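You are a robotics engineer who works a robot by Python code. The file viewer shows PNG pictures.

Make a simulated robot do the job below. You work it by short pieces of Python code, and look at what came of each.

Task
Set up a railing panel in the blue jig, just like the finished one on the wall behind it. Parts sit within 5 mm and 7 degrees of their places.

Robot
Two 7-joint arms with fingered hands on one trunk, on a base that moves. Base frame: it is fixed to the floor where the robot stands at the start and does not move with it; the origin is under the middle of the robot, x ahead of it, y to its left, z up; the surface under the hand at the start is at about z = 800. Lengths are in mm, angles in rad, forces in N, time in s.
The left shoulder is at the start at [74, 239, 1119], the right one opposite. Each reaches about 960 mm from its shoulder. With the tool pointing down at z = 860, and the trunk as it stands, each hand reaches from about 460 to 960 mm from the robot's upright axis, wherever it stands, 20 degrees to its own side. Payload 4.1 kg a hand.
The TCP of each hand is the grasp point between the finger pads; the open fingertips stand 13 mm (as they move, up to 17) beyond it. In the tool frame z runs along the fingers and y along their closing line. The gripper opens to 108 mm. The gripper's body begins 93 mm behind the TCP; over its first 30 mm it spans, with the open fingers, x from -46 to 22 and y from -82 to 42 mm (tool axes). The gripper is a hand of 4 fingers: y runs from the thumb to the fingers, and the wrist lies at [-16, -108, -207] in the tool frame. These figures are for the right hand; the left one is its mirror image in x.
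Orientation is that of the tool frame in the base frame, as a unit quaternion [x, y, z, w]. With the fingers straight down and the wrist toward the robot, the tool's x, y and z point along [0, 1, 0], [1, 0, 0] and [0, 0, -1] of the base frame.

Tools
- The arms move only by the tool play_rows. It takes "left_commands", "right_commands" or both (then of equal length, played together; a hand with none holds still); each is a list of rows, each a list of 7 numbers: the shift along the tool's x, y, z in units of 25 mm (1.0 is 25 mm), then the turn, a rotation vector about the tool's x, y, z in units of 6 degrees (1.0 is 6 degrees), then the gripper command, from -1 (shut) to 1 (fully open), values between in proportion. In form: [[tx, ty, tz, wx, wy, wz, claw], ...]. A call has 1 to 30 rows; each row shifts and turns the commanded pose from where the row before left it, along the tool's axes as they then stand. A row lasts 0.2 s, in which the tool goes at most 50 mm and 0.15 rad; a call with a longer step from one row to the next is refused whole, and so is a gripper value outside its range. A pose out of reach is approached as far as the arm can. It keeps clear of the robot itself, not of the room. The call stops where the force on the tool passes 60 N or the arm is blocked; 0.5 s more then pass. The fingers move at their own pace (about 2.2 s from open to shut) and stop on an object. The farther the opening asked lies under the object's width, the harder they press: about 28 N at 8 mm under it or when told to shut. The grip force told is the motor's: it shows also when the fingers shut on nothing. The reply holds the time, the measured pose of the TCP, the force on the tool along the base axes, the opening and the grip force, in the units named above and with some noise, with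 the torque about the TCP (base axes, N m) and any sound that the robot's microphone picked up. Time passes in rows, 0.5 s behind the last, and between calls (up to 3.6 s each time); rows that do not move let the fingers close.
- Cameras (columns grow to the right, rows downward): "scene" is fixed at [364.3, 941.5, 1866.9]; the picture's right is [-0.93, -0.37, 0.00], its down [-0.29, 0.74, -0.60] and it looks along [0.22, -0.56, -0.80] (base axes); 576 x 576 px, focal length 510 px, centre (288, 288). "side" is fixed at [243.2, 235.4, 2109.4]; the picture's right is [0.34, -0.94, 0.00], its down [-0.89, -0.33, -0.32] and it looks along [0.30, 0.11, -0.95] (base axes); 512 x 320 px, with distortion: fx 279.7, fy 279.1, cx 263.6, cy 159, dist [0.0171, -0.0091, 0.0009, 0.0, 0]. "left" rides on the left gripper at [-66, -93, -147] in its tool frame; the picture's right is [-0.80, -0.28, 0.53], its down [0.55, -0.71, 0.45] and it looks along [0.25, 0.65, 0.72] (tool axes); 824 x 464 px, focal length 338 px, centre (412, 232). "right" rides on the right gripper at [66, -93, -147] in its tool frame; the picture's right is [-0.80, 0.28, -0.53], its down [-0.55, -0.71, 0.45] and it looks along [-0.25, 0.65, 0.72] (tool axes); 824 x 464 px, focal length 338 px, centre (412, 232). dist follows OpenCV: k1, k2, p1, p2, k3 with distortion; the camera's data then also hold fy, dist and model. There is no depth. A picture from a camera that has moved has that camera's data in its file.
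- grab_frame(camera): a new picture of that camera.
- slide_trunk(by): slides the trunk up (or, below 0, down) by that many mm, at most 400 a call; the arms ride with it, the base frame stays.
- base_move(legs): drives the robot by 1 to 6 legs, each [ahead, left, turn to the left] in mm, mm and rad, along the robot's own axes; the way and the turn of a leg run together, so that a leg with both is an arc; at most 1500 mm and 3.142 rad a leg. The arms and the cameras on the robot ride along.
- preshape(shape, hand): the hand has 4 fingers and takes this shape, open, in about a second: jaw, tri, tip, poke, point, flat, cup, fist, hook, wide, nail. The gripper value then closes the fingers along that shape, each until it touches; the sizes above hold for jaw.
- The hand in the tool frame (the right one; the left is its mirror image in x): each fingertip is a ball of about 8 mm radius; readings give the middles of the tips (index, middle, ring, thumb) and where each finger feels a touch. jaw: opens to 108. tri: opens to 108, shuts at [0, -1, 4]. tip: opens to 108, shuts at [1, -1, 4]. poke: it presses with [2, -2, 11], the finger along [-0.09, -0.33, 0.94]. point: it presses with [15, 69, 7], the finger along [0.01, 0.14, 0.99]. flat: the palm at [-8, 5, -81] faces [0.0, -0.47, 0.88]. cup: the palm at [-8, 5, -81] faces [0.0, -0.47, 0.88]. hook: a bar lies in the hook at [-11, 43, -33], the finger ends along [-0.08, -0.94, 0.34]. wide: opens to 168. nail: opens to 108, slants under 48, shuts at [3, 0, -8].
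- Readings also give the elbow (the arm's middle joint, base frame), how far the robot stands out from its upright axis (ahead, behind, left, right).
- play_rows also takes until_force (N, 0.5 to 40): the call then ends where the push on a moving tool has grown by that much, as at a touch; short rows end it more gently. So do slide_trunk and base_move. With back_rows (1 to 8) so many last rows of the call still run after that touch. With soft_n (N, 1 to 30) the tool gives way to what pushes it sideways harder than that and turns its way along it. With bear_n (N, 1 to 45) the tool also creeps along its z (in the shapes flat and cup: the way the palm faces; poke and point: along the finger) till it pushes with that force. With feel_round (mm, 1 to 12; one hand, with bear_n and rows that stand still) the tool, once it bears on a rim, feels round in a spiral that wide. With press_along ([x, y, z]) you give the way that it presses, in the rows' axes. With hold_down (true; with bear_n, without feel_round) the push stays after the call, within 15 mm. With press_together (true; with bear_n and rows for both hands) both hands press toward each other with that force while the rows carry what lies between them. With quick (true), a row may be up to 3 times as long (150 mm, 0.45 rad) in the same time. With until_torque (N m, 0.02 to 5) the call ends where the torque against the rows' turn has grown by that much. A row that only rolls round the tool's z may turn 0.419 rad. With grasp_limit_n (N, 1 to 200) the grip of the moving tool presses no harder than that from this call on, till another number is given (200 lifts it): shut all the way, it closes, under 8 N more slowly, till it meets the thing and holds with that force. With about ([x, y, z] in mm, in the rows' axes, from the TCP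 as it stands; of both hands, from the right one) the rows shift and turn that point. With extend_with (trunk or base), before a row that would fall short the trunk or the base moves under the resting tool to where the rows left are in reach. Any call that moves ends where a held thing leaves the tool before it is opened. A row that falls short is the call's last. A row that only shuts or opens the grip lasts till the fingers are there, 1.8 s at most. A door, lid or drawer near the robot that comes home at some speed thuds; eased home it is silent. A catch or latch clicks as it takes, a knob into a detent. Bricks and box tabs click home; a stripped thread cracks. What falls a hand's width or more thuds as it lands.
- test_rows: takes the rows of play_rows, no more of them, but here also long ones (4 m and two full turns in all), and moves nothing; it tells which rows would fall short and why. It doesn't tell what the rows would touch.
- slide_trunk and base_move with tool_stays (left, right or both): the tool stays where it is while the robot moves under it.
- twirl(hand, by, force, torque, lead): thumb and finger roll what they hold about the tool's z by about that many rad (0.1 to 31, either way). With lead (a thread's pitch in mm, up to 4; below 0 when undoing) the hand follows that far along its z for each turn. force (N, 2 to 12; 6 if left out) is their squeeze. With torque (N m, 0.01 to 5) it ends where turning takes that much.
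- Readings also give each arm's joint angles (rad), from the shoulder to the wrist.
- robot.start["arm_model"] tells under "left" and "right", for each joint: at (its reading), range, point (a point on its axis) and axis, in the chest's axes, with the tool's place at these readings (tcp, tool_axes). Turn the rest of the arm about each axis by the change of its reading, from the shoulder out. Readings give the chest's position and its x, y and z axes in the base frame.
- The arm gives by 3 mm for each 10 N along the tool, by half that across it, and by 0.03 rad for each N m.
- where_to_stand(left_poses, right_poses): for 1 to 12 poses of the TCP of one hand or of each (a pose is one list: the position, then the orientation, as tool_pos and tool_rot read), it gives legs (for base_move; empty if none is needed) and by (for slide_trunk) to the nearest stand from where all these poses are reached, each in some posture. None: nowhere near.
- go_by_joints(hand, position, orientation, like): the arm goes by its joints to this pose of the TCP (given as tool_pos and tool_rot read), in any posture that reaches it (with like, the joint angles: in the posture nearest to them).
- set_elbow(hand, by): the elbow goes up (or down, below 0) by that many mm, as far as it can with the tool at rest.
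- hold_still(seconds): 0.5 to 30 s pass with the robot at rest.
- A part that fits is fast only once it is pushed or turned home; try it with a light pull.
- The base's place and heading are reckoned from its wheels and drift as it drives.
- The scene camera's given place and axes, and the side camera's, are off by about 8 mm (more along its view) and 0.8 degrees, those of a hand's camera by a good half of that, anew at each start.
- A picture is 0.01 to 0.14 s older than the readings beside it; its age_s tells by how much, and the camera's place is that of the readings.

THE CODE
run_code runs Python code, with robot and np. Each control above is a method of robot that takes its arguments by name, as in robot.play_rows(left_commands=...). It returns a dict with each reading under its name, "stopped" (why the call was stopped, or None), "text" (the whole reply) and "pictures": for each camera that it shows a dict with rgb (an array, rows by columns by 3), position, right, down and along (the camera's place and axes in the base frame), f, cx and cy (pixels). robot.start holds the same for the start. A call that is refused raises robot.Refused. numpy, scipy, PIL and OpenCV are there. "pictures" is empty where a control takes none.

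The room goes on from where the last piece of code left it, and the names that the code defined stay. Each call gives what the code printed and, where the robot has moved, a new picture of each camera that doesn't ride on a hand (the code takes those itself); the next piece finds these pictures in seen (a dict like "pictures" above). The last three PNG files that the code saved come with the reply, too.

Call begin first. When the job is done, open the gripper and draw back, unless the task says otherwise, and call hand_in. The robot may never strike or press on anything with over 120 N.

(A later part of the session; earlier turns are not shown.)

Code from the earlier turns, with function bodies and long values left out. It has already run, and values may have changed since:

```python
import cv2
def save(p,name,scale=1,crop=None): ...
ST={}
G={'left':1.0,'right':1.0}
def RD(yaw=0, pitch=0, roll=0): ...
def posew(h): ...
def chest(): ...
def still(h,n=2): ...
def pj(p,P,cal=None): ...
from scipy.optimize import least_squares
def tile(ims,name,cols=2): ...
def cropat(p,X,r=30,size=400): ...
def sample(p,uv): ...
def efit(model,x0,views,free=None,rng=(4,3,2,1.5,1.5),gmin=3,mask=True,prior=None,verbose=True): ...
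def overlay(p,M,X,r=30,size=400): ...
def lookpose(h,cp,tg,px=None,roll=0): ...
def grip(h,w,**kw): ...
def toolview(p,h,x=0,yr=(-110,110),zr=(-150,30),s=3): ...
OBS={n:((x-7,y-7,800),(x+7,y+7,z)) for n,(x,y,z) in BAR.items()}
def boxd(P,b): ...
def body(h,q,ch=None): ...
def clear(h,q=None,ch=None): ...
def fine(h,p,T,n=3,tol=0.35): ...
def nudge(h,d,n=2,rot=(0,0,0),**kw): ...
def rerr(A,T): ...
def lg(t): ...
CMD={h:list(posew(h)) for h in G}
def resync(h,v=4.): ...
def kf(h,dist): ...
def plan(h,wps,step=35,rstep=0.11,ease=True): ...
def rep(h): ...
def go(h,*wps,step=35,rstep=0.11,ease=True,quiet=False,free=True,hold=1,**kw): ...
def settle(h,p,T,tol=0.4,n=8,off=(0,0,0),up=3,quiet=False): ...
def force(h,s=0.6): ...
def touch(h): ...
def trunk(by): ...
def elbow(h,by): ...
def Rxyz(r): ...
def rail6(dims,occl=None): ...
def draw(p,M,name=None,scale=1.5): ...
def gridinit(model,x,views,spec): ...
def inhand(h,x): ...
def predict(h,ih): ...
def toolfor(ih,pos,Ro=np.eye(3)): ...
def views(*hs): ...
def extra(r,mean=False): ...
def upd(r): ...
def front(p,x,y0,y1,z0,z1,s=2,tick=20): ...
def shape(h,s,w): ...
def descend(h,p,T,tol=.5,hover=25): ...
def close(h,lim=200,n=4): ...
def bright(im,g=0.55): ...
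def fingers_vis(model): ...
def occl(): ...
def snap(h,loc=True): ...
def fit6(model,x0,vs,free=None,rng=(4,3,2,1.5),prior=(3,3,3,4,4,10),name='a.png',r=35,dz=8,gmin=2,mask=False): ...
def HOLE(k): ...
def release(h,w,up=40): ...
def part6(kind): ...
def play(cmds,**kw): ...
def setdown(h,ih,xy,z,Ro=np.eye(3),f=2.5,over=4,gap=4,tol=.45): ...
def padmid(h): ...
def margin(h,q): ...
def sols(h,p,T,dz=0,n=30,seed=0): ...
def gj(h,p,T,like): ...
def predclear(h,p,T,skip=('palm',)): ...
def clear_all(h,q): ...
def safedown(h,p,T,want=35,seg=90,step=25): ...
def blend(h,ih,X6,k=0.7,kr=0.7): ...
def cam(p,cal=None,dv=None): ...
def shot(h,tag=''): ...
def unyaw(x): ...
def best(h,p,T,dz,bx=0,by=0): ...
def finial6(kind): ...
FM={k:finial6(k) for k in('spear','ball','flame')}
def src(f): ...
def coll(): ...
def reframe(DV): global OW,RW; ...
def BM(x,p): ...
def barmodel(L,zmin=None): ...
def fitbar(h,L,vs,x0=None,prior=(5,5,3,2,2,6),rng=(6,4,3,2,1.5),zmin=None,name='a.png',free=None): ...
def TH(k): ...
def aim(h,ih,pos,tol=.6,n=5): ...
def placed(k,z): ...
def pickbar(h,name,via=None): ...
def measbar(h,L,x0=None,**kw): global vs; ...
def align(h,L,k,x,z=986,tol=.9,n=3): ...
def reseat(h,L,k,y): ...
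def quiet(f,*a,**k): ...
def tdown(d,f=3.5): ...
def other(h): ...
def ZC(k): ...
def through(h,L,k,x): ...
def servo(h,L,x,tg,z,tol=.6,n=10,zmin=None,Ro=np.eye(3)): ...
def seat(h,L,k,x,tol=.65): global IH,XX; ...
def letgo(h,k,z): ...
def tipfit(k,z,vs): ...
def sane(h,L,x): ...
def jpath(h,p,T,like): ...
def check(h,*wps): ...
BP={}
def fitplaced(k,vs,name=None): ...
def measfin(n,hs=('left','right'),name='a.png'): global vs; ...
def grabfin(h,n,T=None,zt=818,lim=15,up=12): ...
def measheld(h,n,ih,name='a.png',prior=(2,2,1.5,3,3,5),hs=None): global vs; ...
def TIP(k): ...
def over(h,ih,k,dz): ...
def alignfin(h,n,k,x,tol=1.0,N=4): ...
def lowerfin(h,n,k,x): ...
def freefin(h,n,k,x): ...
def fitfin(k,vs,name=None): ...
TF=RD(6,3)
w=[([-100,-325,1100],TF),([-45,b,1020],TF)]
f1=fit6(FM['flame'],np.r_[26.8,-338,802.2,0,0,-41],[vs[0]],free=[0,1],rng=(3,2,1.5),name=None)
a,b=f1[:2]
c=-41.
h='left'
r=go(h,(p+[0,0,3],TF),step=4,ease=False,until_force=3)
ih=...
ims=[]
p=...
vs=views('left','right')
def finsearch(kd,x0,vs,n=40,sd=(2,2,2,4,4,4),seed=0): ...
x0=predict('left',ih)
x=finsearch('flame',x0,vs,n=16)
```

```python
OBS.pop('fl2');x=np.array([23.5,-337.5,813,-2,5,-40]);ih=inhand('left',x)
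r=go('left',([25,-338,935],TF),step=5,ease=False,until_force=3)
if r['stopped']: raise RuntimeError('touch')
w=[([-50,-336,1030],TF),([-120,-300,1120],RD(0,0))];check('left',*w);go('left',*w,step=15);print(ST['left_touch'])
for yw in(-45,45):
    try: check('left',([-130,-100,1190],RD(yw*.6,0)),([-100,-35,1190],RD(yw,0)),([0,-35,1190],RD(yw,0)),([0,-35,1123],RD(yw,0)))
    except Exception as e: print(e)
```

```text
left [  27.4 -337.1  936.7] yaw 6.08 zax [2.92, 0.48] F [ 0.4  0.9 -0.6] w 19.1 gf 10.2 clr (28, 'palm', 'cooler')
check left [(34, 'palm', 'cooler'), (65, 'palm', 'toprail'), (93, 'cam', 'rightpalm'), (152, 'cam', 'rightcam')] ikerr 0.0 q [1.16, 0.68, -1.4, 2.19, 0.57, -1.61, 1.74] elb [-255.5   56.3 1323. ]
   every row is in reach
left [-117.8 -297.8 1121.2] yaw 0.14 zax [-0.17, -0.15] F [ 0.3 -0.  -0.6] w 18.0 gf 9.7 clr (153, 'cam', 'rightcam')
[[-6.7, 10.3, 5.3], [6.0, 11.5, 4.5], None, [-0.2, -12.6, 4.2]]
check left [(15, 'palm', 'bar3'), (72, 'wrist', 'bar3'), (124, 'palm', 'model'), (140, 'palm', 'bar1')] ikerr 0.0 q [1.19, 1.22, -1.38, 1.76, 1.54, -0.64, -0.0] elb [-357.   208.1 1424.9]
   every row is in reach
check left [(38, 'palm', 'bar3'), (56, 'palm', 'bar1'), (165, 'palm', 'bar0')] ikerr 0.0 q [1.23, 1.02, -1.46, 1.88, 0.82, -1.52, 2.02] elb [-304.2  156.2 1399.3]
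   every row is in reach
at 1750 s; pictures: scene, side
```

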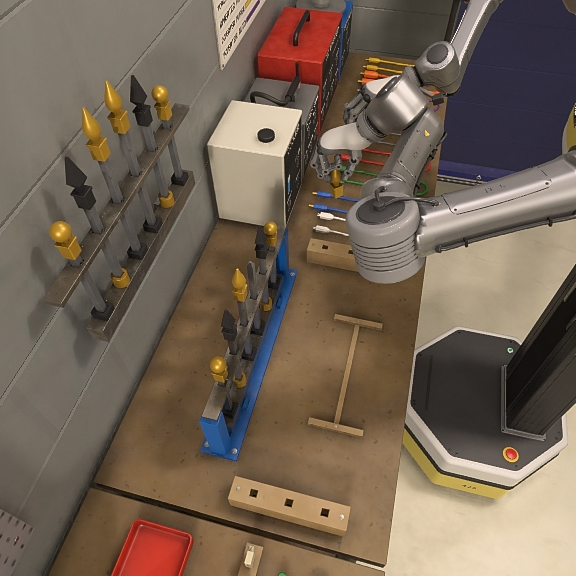

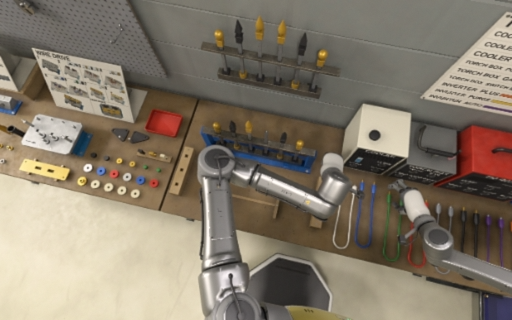

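```python
w=[([-130,-100,1190],RD(25,0)),([-100,-35,1195],RD(45,0)),([0,-35,1195],RD(45,0)),([0,-35,1170],RD(45,0))]
check('left',*w);go('left',*w,step=18)
pR=lookpose('right',np.array([-290,-290,1230.]),[0,-35,1070],(235,150))
w=[([-150,-400,1130],RD(20,20)),pR];check('right',*w)
```

```text
check left [(81, 'palm', 'bar3'), (100, 'palm', 'bar1'), (165, 'palm', 'bar0')] ikerr 0.0 q [1.29, 1.06, -1.42, 1.92, 0.89, -1.57, 1.99] elb [-306.1  159.9 1424.5]
   every row is in reach
left [   1.6  -34.5 1170.7] yaw 44.87 zax [0.11, -0.31] F [ 0.3  0.4 -0.4] w 18.4 gf 9.9 clr (84, 'palm', 'bar3')
look yaw,pitch [24.9 30. ] tcp [-124.3 -283.2 1143.7]
check right [(158, 'palm', 'leftcam'), (166, 'palm', 'cooler'), (172, 'palm', 'leftfore'), (244, 'wrist', 'cooler')] ikerr 0.0 q [1.01, 0.65, -1.53, 2.17, -0.2, -1.3, 1.6] elb [-280.8 -717.5 1270.1]
   every row is in reach
at 1758 s; pictures: scene, side
```

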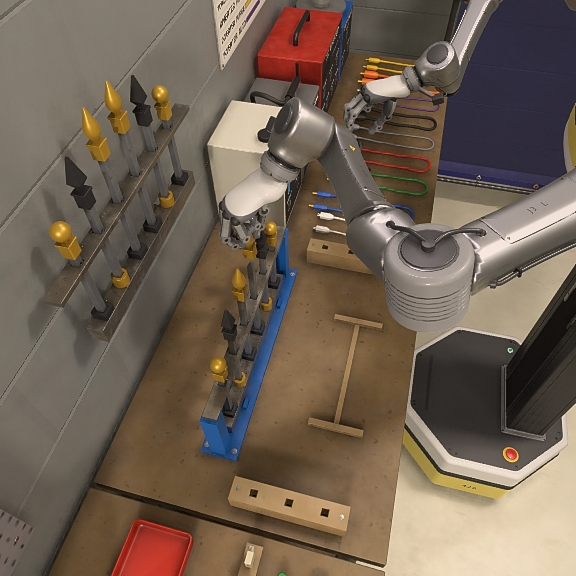

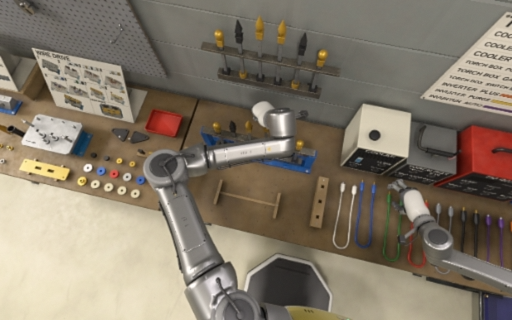

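```python
go('right',*w)
vs=views('left','right');x0=predict('left',ih);print(x0);x=finsearch('flame',x0,vs,n=14)
def show(x): tile([bright(overlay(p,fingers_vis(FM['flame'])(x,p),x[:3]+[0,0,20],65,600),.7) for p in vs],'a.png',2)
show(x);save(vs[1],'b.png');print(TIP(2),BP[2])
```

```text
right [-123.4 -282.2 1144.6] yaw 24.78 zax [25.68, 11.95] F [-0.3  0.   0.7] w 45.2 gf 0.0 clr (160, 'palm', 'leftcam')
loc 449 left 20 med 0.13 dv [-0.4  0.9  0.4  0.9  0.   1.9]
localize: few 3
[  -3.   -35.8 1116.8   -6.1    5.9   -1.2]
10.21 [  -2.   -36.6 1113.1   -5.     4.6  -16.6]
9.84 [  -1.9  -37.3 1113.6  -11.     3.1  -15.2]
9.82 [  -1.9  -37.5 1113.7  -11.     3.   -15.9]
9.8 [  -1.8  -37.4 1113.5  -10.8    3.   -15.8]
[  -0.6  -35.2 1096.7] [ -0.3 -35.3 815.7  -0.   -0.1   0.4]
at 1762 s; pictures: scene, side, a.png, b.png
```

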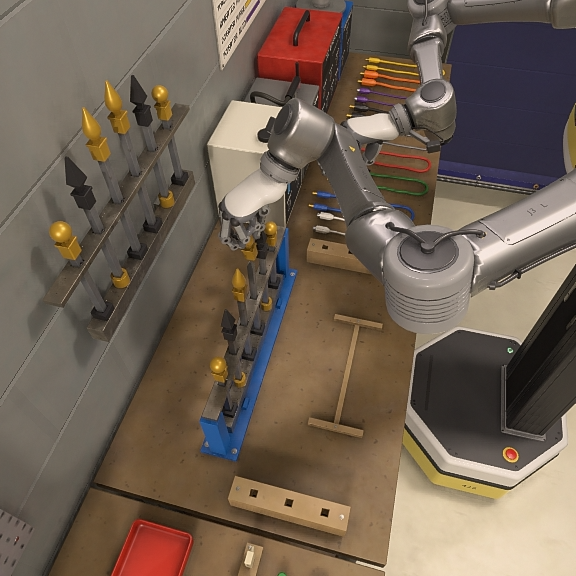

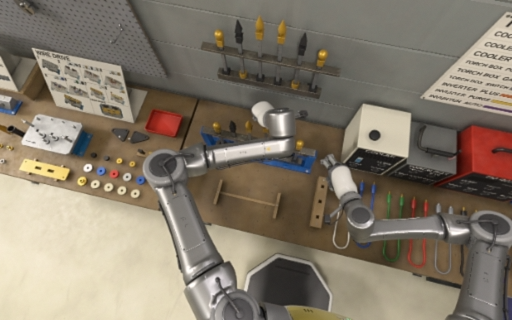

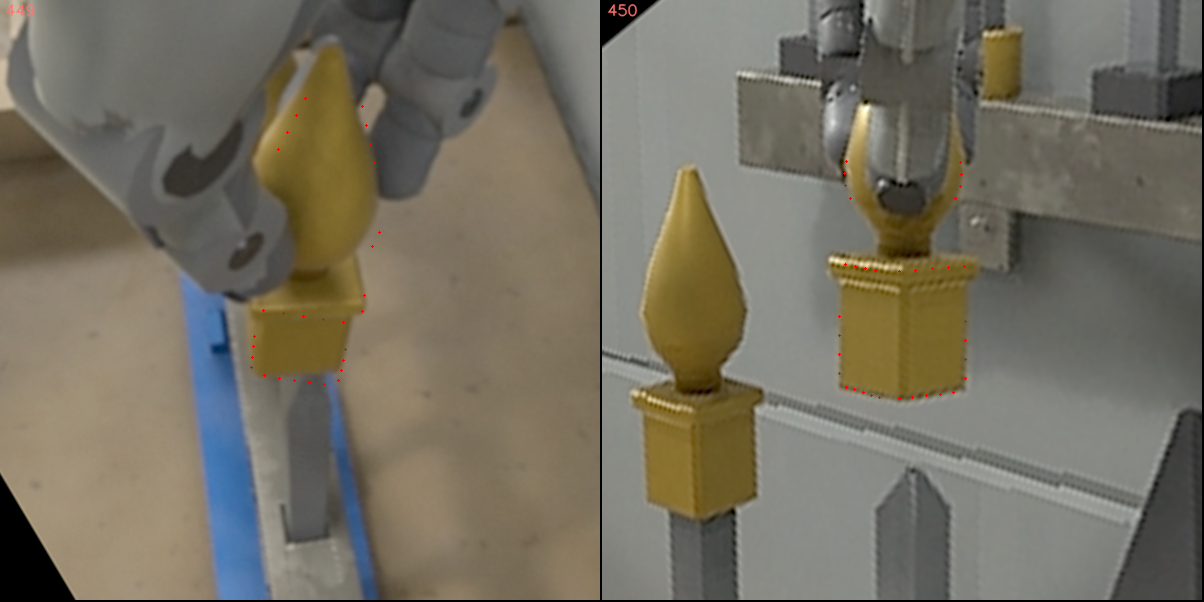

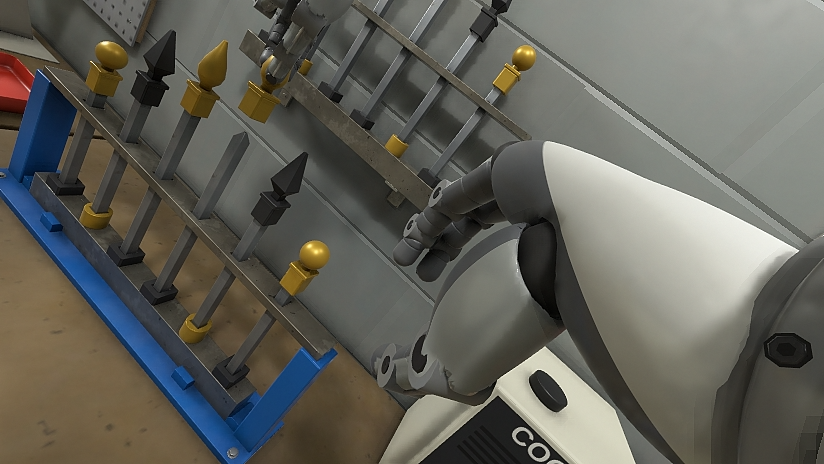

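```python
def cropray(p,X,r,size,u,v):
    C,Rc=cam(p);X=np.array(X,float);z=(X-C)/np.linalg.norm(X-C);rt=np.cross(z,[0,0,1.]);rt/=np.linalg.norm(rt);up=np.cross(rt,z)
    return pj(p,X+(u-size/2)*2*r/size*rt-(v-size/2)*2*r/size*up)[0]
Xc=x[:3]+[0,0,20]
PL=[((327,42),(0,0,85)),((256,376),(-9.5,-10,0)),((340,372),(9.5,-10,0)),((249,312),(-11.8,-11.8,26)),((364,306),(11.8,-11.8,26))]
PR=[((902,399),(-9.7,-9.7,0)),((840,388),(-9.7,9.7,0)),((966,390),(9.7,-9.7,0)),((828,262),(-11.6,11.6,26.5)),((978,263),(11.6,-11.6,26.5))]
off=cropray(vs[1],Xc,65,600,912-602,468)-pj(vs[1],TIP(2))[0];print('right cam offset px',off)
def res(y):
    Q=Rxyz(y[3:]);o=[]
    for (u,v),l in PL: o+=list(pj(vs[0],y[:3]+Q@l)[0]-cropray(vs[0],Xc,65,600,u,v))
    for (u,v),l in PR: o+=list(pj(vs[1],y[:3]+Q@l)[0]+off-cropray(vs[1],Xc,65,600,u-602,v))
    return np.array(o)
s=least_squares(res,x0);print(s.x,np.round(s.fun,1));x=s.x
show(x)
```

```text
right cam offset px [1.1 3.6]
[  -3.6  -35.4 1116.1   -4.2    4.8   -3. ] [-0.6 -0.4 -0.9 -0.1 -1.2 -0.   0.7  0.4  0.7  0.4  0.5  0.4  0.3 -0.1  0.5 -0.3 -0.5  0.8  0.1  1. ]
at 1762 s; pictures: a.png
```

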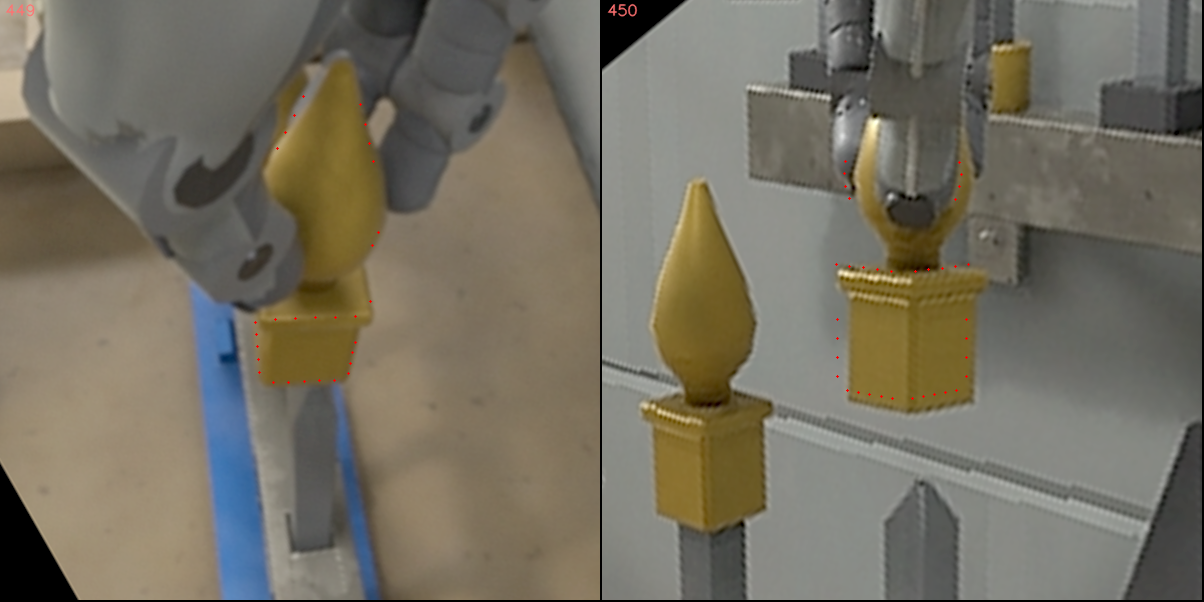

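```python
ih=inhand('left',x);p,T=toolfor(ih,TIP(2)+[0,0,6]);print(p)
check('left',(p,T),(p-[0,0,36],T))
go('left',(p+[0,0,8],T),step=6);settle('left',p,T,tol=.7,n=4,up=2);still('left',2)
vs=views('left','right');x0=predict('left',ih);print(x0)
Xc=TIP(2)+[0,0,15]
tile([bright(cropat(q,Xc,50,700),.7) for q in vs],'a.png',2)
```

```text
[  -1.5  -37.2 1156.1]
check left [(41, 'palm', 'bar3'), (48, 'palm', 'bar1')] ikerr 0.0 q [1.11, 0.96, -1.36, 1.9, 0.64, -1.67, 2.07] elb [-304.5  151.4 1360.3]
   every row is in reach
left [  -1.3  -38.3 1162.7] yaw 47.78 zax [4.57, 3.71] F [-0.4  0.1 -0.1] w 16.9 gf 10.3 clr (82, 'palm', 'bar3')
settle n 4 e [1.41, 0.33, -0.59] left [  -0.   -36.8 1155.5] yaw 48.27 zax [5.0, 3.91] F [ 0.2  0.2 -0.8] w 17.0 gf 9.8 clr (74, 'palm', 'bar3')
  >> stopped in row 2 (left hand): the held thing left the tool; the commanded pose is now the measured one
loc 451 left 18 med 0.17 dv [-0.4  1.1  0.  -0.   0.3  3.2]
loc 452 right 11 med 0.14 dv [ 0.5  2.   0.5  1.8 -1.3  2.9]
[   0.9  -34.8 1102.6   -0.    -0.3    0.3]
at 1770 s; pictures: scene, side, a.png
```

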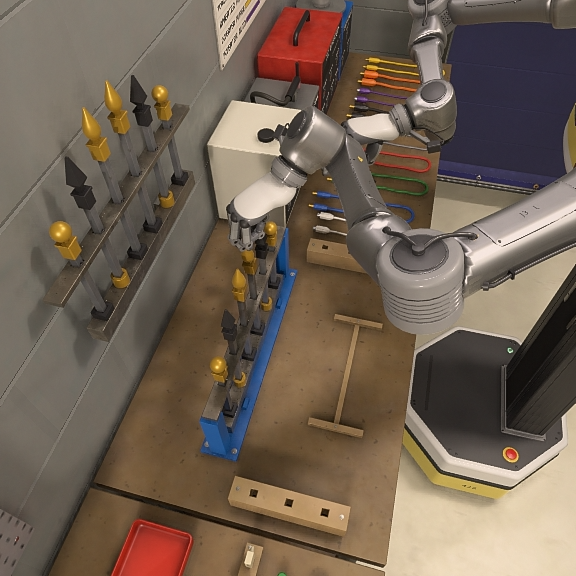

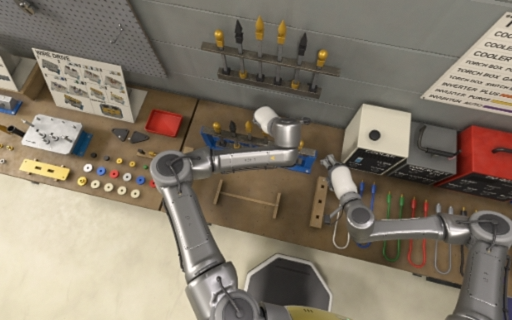

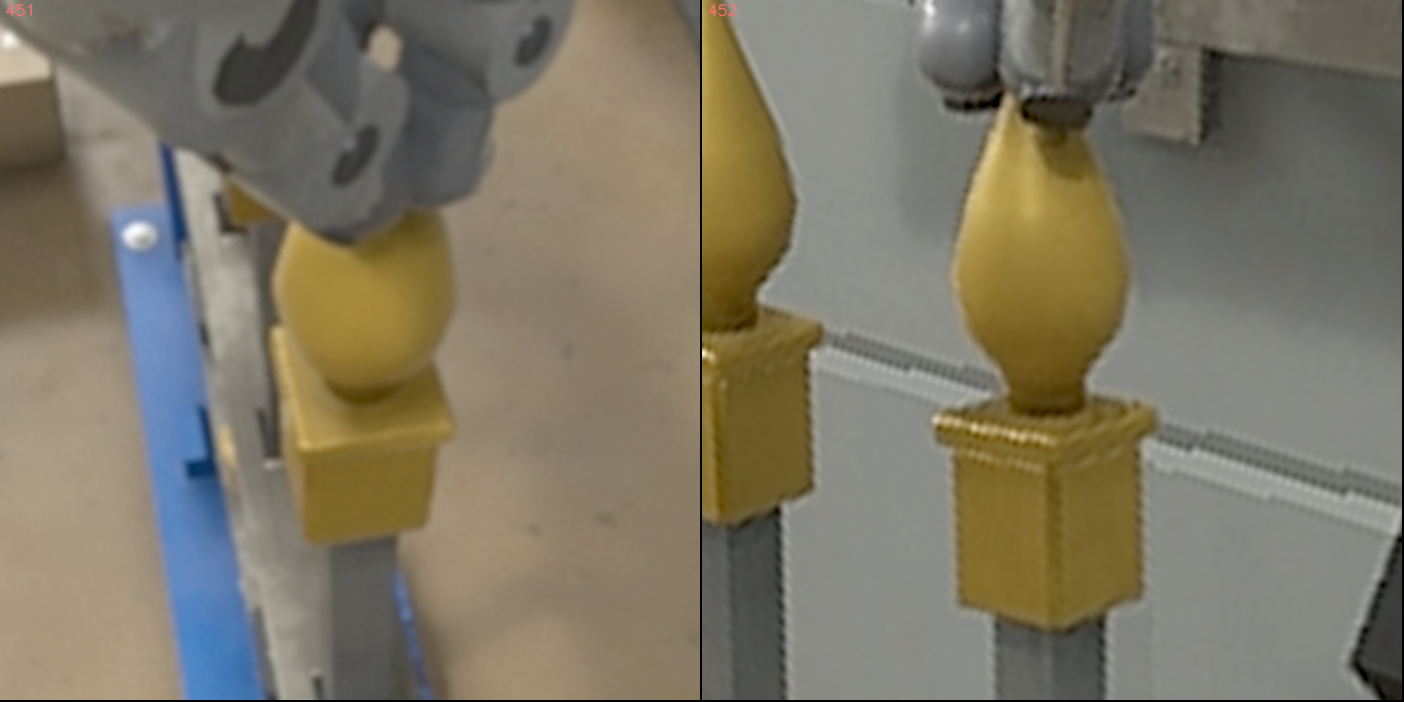

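```python
rep('left');print(ST.get('left_touch'))
grip('left',46);still('left',1);resync('left',.5)
p,T=posew('left');go('left',(p+[0,0,50],T),step=8,until_force=3)
OBS['bar2']=((-15,-50,800),(15,-20,1160))
w=[([-120,-20,1215],RD(20,0)),([-130,60,1190],RD(-10,15)),([-120,110,1170],RD(-25,25))];check('left',*w);go('left',*w)
vs=views('left','right');save(vs[0],'b.png',1.5);save(vs[1],'c.png',1.5)
FP={};xs=[fitfin(k,vs) for k in range(6)]
tile([bright(overlay(p,FM[['ball','spear','flame'][min(k,5-k)]](xs[k],p),xs[k][:3]+[0,0,30],60,260),.7) for p in vs for k in range(5,-1,-1)],'a.png',6)
```

```text
left [  -0.2  -36.8 1156. ] yaw 48.27 zax [5.0, 3.91] F [ 0.4 -0.6  1.6] w 0.1 gf 10.0 clr (74, 'palm', 'bar3')
[[-4.4, 3.8, 6.6], [4.0, 3.6, 8.5], None, [-0.6, 1.3, 6.1]]
left [   0.2  -36.8 1206.3] yaw 48.27 zax [5.11, 3.86] F [ 0.  -0.8  0.2] w 44.3 gf 0.1 clr (123, 'palm', 'bar3')
check left [(110, 'palm', 'bar2'), (122, 'palm', 'bar3'), (155, 'palm', 'bar4')] ikerr 0.0 q [-0.02, 1.58, -0.46, 1.87, -0.47, 0.11, 1.85] elb [-589.4  295.5 1406.1]
   every row is in reach
left [-120.8  111.2 1169.3] yaw -24.77 zax [21.86, -10.03] F [-0.1  0.   0.4] w 44.3 gf 0.0 clr (155, 'palm', 'bar3')
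loc 453 left 9 med 0.12 dv [ 0.4  1.4  0.   1.7 -1.2  1.8]
loc 454 right 10 med 0.18 dv [ 0.4  2.3  0.6  1.9 -1.5  3.1]
0 ball [   0.7 -175.2 1002.1   -0.1   -0.5   -1. ]
1 spear [  -1.1 -106.  1038.2    0.2    0.4    0.7]
2 flame [  -0.9  -35.8 1073.    -3.3    3.    -1.1]
3 flame [  -0.9   33.8 1073.     0.1   -1.    -2.2]
4 spear [  -0.6  104.1 1037.9   -0.     0.8   -1.6]
5 ball [   1.5  178.  1001.    -0.7    0.8   -1.4]
at 1779 s; pictures: scene, side, b.png, c.png, a.png
```

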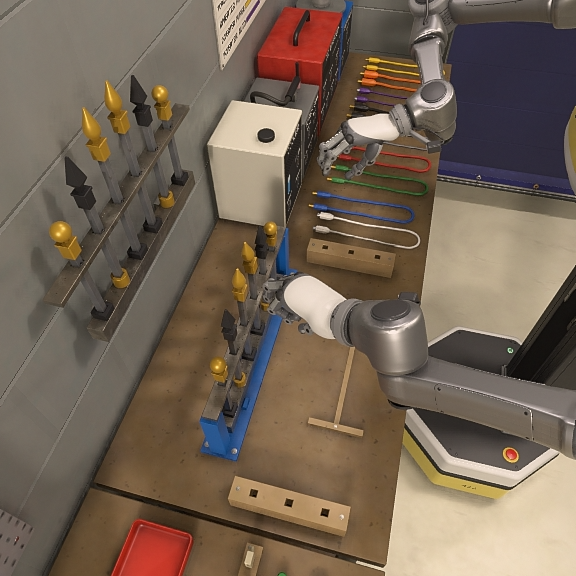

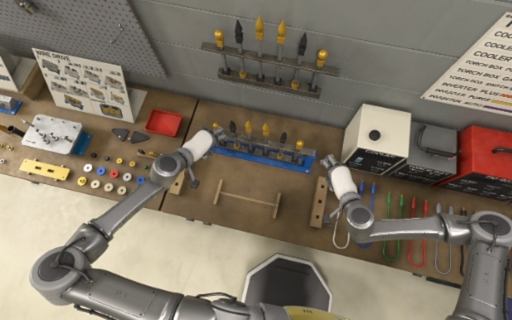

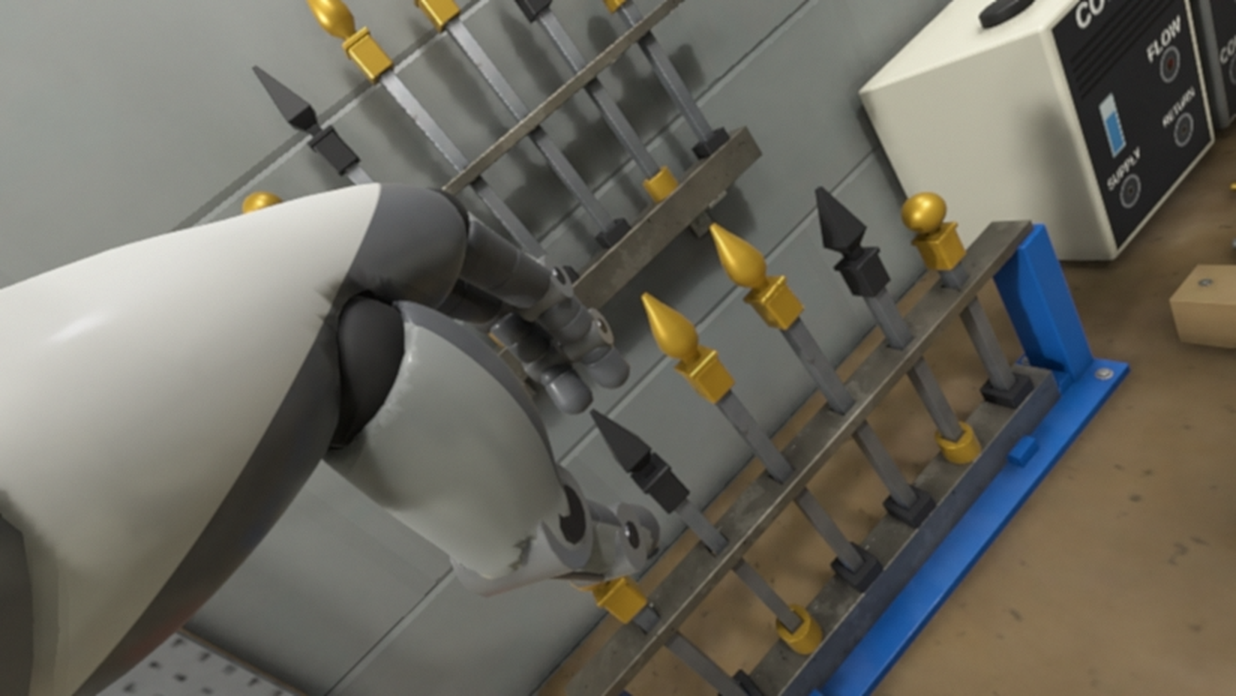

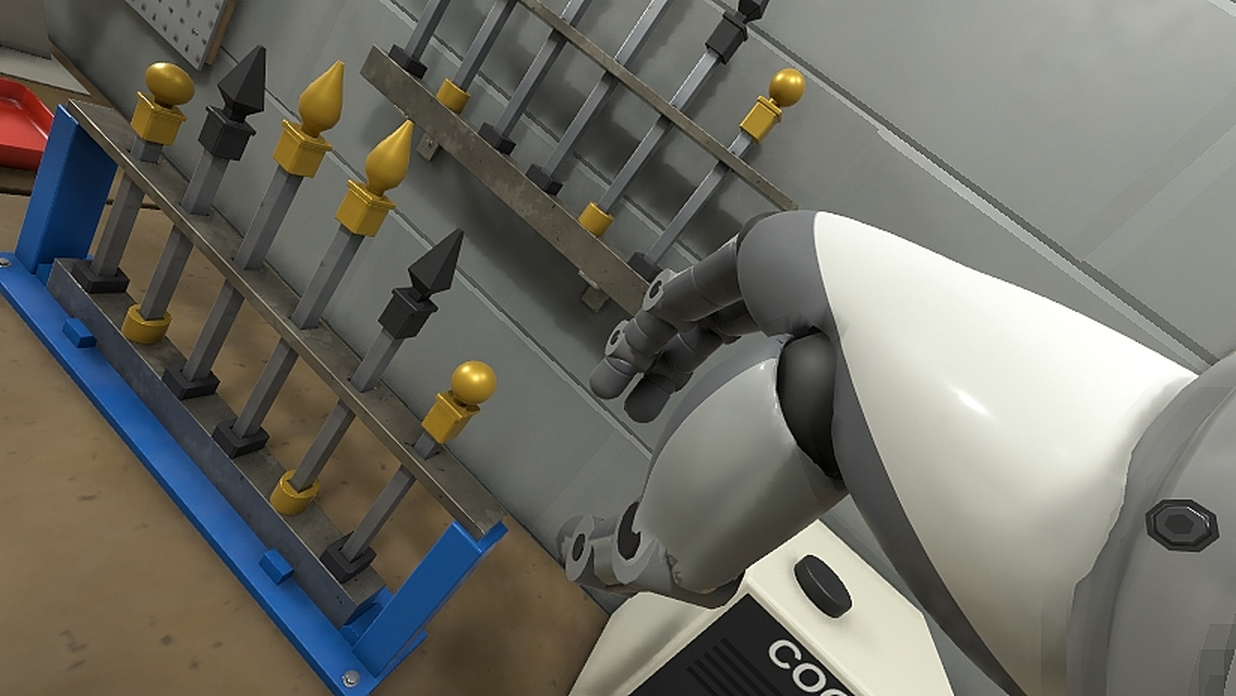

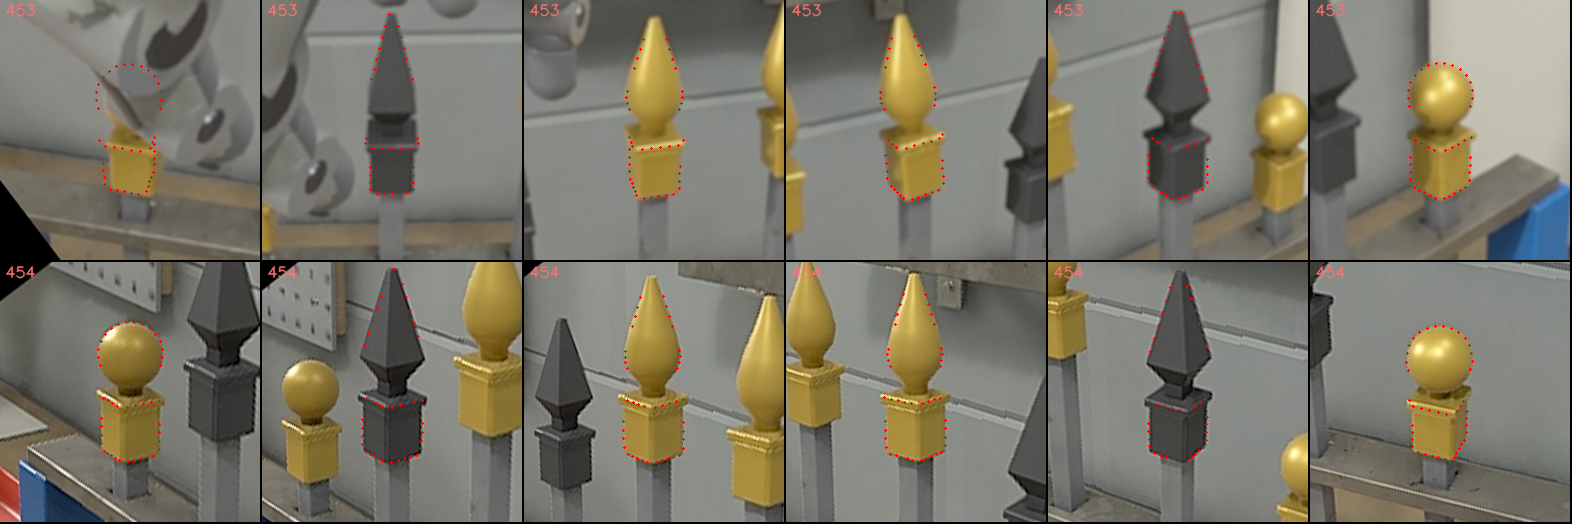

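```python
r=upd(robot.base_move(legs=[[-80,0,0],[0,270,0]]));extra(r);print(r['stopped'],ST['robot x, y, heading'])
for h in G: resync(h);rep(h);print(ST[h+'_joint angles'])
print(chest()[0])
DV=[];coll()
w=[([-130,-110,1190],RD(15,5))];check('right',*w);go('right',*w);coll()
w=[([-120,-190,1190],RD(10,0))];check('right',*w);go('right',*w);coll()
o=sols('left',[-110,200,1190],RD(-40,8))
```

```text
None [-74.7, 262.0, 0.115]
left [-200.2  380.9 1168.6] yaw -24.91 zax [21.8, -10.21] F [ 0.1 -0.6 -0.1] w 44.3 gf 0.1 clr (305, 'upper', 'rightcam')
[-0.035, 1.597, -0.459, 1.906, -0.394, 0.072, 1.778]
right [-204.1  -12.3 1145.5] yaw 24.57 zax [25.82, 11.67] F [0.  0.  0.2] w 45.2 gf 0.0 clr (202, 'palm', 'bar2')
[1.129, 0.679, -1.644, 2.194, -0.183, -1.319, 1.73]
[-761.3  -50.6 1416.2]
loc 455 left 14 med 0.20 dv [ 0.3  1.9  0.  -0.5 -0.6  3.5]
loc 456 right 19 med 0.20 dv [ 1.4  2.2  0.2  1.5 -0.9  3.7]
check right [(149, 'palm', 'bar2'), (164, 'palm', 'bar1'), (190, 'palm', 'bar3')] ikerr 0.0 q [1.36, 0.88, -1.48, 2.11, 0.67, -1.19, 1.49] elb [-344.6 -483.8 1423.1]
   every row is in reach
right [-130.3 -109.4 1190.8] yaw 14.94 zax [4.77, 1.33] F [ 0.1  0.3 -0.2] w 45.2 gf 0.1 clr (154, 'palm', 'bar2')
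loc 457 left 16 med 0.19 dv [-0.2  1.4  0.1  0.4 -0.4  3.1]
loc 458 right 28 med 0.19 dv [ 1.8  2.2 -1.   0.3 -1.5 10.1]
check right [(162, 'palm', 'bar2'), (163, 'palm', 'bar1')] ikerr 0.0 q [1.39, 1.04, -1.5, 2.11, 0.83, -1.13, 1.42] elb [-374.9 -527.9 1447.3]
   every row is in reach
right [-120.6 -189.2 1188.8] yaw 10.08 zax [0.08, 0.08] F [-0.2 -0.7  0.1] w 45.2 gf 0.0 clr (175, 'palm', 'bar1')
loc 459 left 13 med 0.22 dv [-0.3  1.2  0.1  0.6 -0.3  2.8]
loc 460 right 29 med 0.26 dv [ 1.   3.  -0.2  3.2 -2.2  5.5]
0 [0.63, 0.21, 0.22, 1.95, 0.66, -1.88, -0.35] [-431.8  244.5 1131.5] m 0.13 (173, 'palm', 'bar4')
0 [0.56, 0.58, -0.08, 1.98, 0.94, -1.57, -0.06] [-460.7  370.3 1164.1] m 0.44 (173, 'palm', 'bar4')
0 [0.61, 0.93, -0.4, 2.0, 1.11, -1.21, 0.14] [-476.8  462.3 1249.9] m 0.51 (173, 'palm', 'bar4')
0 [0.94, 1.28, -1.0, 2.02, 1.22, -0.74, 0.35] [-476.6  508.3 1390.6] m 0.49 (173, 'palm', 'bar4')
0 [1.31, 1.36, -1.53, 2.03, 1.19, -0.48, 0.5] [-466.9  500.5 1471.9] m 0.48 (173, 'palm', 'bar4')
0 [1.82, 1.28, -2.33, 1.9, 0.31, -0.01, 1.49] [-443.2  457.7 1562.2] m 0.23 (173, 'palm', 'bar4')
0 [2.1, 1.03, -2.51, 1.74, -2.75, -0.13, -1.42] [-406.9  367.4 1638.3] m 0.06 (173, 'palm', 'bar4')
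at 1785 s; pictures: scene, side
```

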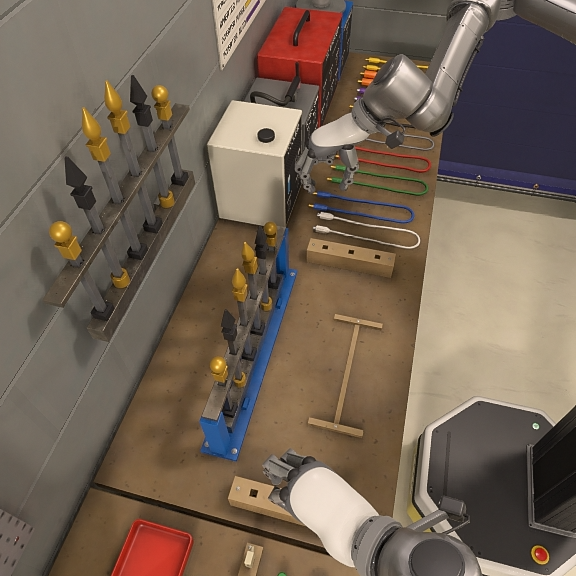

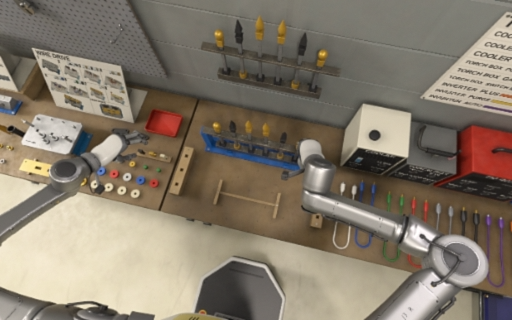

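```python
reframe(DV)
pl,Tl,ql=[-150,215,1190],RD(-35,18),[0.7,1.2,-.8,2.1,.8,-.8,.4]
if jpath('left',pl,Tl,ql)>70: gj('left',pl,Tl,ql)
w=[([-110,-190,1190],RD(22,18))];check('right',*w);go('right',*w)
vs=views('left','right');FP={};xs=[fitfin(k,vs) for k in range(6)];fitfin(2,vs,'a.png')
```

```text
shift [1.3 2.8 4.4] res [-0.7 -0.   0.5 -0.1 -0.4  0.4 -0.2  0.5  0.7 -0.1 -0.  -2.8 -0.2  0.7  0.8  1.2 -0.8 -0.5]
[-204.  380. 1172.] [ 22. -10.] (329, 'palm', 'bar5')
[-179.  369. 1192.] [ 26. -11.] (323, 'palm', 'bar5')
[-159.  358. 1207.] [ 28. -11.] (317, 'palm', 'bar5')
[-144.  346. 1214.] [ 29. -11.] (305, 'palm', 'bar5')
[-133.  330. 1216.] [ 28. -11.] (291, 'palm', 'bar5')
[-127.  308. 1213.] [ 26. -11.] (276, 'palm', 'bar5')
[-128.  282. 1206.] [ 23. -11.] (256, 'palm', 'bar4')
[-135.  250. 1198.] [ 19. -11.] (232, 'palm', 'bar4')
[-150.  215. 1190.] [ 15. -10.] (212, 'palm', 'bar4')
gj [0.55, 1.3, -0.69, 2.2, 0.9, -0.67, 0.53] 0.0 [-547.2  534.8 1338.7]
left [-148.5  215.4 1189.5] yaw -35.00 zax [14.5, -10.31] F [ 0.6 -0.7 -0.1] w 44.3 gf 0.1 clr (214, 'palm', 'bar4')
[0.543, 1.309, -0.681, 2.211, 0.894, -0.668, 0.539]
check right [(175, 'palm', 'bar1'), (187, 'palm', 'bar2')] ikerr 0.0 q [1.18, 1.13, -1.45, 2.16, 0.33, -0.88, 1.44] elb [-408.2 -569.1 1400.9]
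   every row is in reach
right [-108.9 -191.3 1190.7] yaw 22.33 zax [16.12, 6.58] F [ 0.6  0.2 -0.2] w 45.2 gf 0.0 clr (186, 'palm', 'bar1')
loc 461 left 19 med 0.16 dv [ 0.8 -0.2  0.5  0.1 -1.1  0.3]
loc 462 right 11 med 0.14 dv [-0.4  0.7 -0.2  0.8  1.2  0.3]
0 ball [   0.9 -176.1 1001.5   -0.8   -0.7   -4.6]
1 spear [  -1.6 -106.  1038.4    0.5    1.1   -0.1]
2 flame [  -1.4  -36.4 1073.3   -4.     3.5    0.6]
3 flame [  -1.2   33.8 1073.    -0.2   -0.7   -0.5]
4 spear [  -0.9  104.2 1038.2    0.     0.9   -1.6]
5 ball [  -0.4  174.8 1002.4    0.3   -0.4   -1.8]
2 flame [  -1.5  -36.4 1073.3   -4.     3.5    0.4]
at 1789 s; pictures: scene, side, a.png
```

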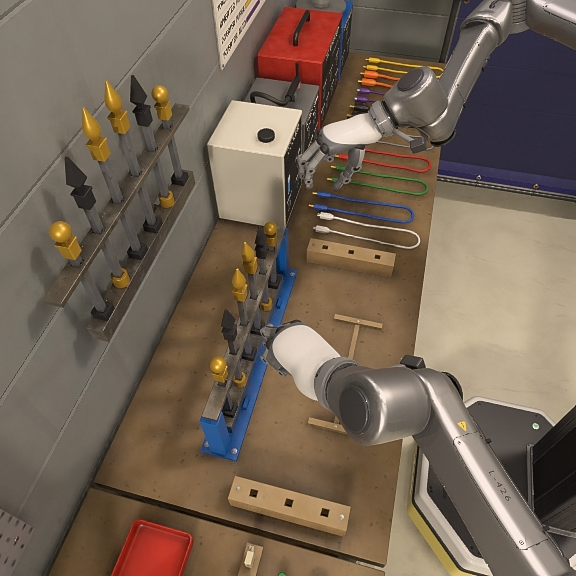

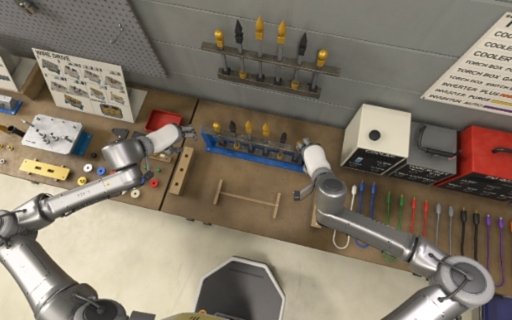

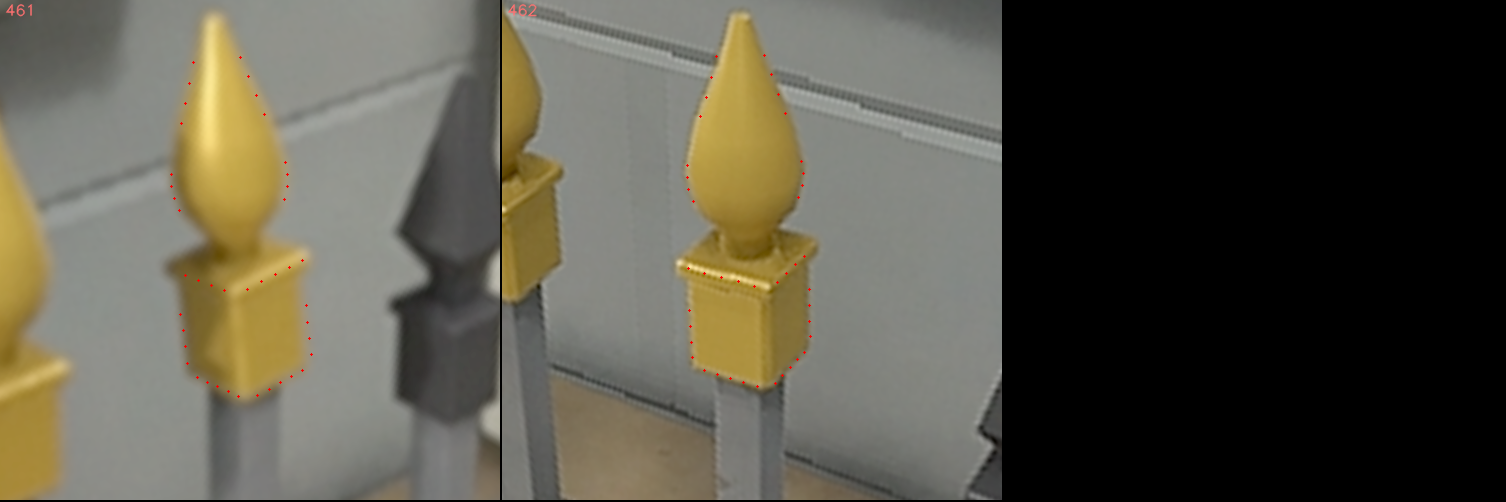

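```python
h='right';x=FP[2].copy();Q=Rxyz(x[3:6]);T=Q@RD(0,0);p=x[:3]+Q@[0.5,0,16];zax=Q[:,2]
w=[([-60,-40,1215],RD(5,5)),(p+zax*115,T)];check(h,*w,(p,T));go(h,*w,step=20)
settle(h,p+zax*92,T,tol=.9,n=3)
r=go(h,(p+zax*3,T),step=4,ease=False,until_force=3)
if r['stopped']: raise RuntimeError('touch')
settle(h,p,T,tol=.6,n=5,up=1.5)
ih=inhand(h,x);close(h,9);resync(h,.5)
x=measheld(h,'fl2',ih,name='b.png');ih=inhand(h,x)
p,T=toolfor(ih,np.r_[TIP(2)[:2],1077]);go(h,(CMD[h][0]+[0,0,3],None),(p,T),step=2,rstep=.02);still(h,2);print(force(h)[0])
x=measheld(h,'fl2',ih)
```

```text
check right [(-12, 'palm', 'bar2'), (29, 'palm', 'bar3'), (158, 'palm', 'bar1')] ikerr 0.0 q [1.4, 0.39, -1.53, 1.3, 0.89, -1.17, 1.38] elb [-293.  -309.9 1366. ]
   every row is in reach
right [   8.5  -28.  1204.5] yaw 0.13 zax [-3.44, -3.88] F [0.6 0.  0.4] w 45.2 gf 0.0 clr (96, 'palm', 'bar2')
settle n 2 e [-0.49, 0.04, -0.86] right [   5.2  -28.7 1179.9] yaw 0.11 zax [-3.7, -4.27] F [-0.5 -0.1  0.2] w 45.2 gf 0.1 clr (74, 'palm', 'bar2')
right [  -0.3  -35.4 1091.4] yaw 0.11 zax [-3.7, -4.27] F [ 0.4 -0.  -0.4] w 45.2 gf 0.0 clr (-6, 'palm', 'bar2')
settle n 3 e [0.02, -0.27, -1.07] right [   0.   -35.5 1088.1] yaw 0.62 zax [-3.42, -3.73] F [-0.1  0.3  0.2] w 45.2 gf 0.0 clr (-8, 'palm', 'bar2')
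right [  -0.4  -35.3 1088.8] yaw 0.62 zax [-3.42, -3.73] F [ 0.4 -0.6 -0.5] w 18.5 gf 9.2 clr (-6, 'palm', 'bar2')
  tips [[9.4, 15.8, 4.3], [-9.2, 15.8, 3.9], [-27.1, -4.0, -71.0], [0.3, -16.2, 3.3]] touch [[9.4, 11.3, 4.3], [-8.7, 10.5, 4.5], None, [0.9, -10.2, 3.6]]
loc 463 right 10 med 0.11 dv [-1.  -0.6  0.   0.2  1.   0.3]
loc 464 left 17 med 0.15 dv [-0.8 -0.4  0.  -0.3  1.   0.3]
[-2.59, -35.34, 1074.17, -2.16, 4.66, 3.07] n 45 mad 0.20
  moved [-0.6  0.9  0.2  1.9  1.1  2.6]
right [  -0.2  -36.7 1092.9] yaw -2.75 zax [0.83, -1.85] F [ 0.2 -0.8 -0.1] w 18.0 gf 9.6 clr (-3, 'palm', 'bar2')
[ 0.2  0.3 -0.1]
loc 465 right 9 med 0.14 dv [-0.4 -0.4  1.   0.5 -0.3  0.3]
loc 466 left 17 med 0.13 dv [-0.9 -0.2  0.  -0.2  0.8  0.1]
[-1.25, -35.93, 1076.28, -0.01, 0.05, 1.38] n 44 mad 0.34
  moved [ 0.   0.1 -2.1  0.3 -0.2  1.5]
at 1811 s; pictures: scene, side, b.png, a.png
```

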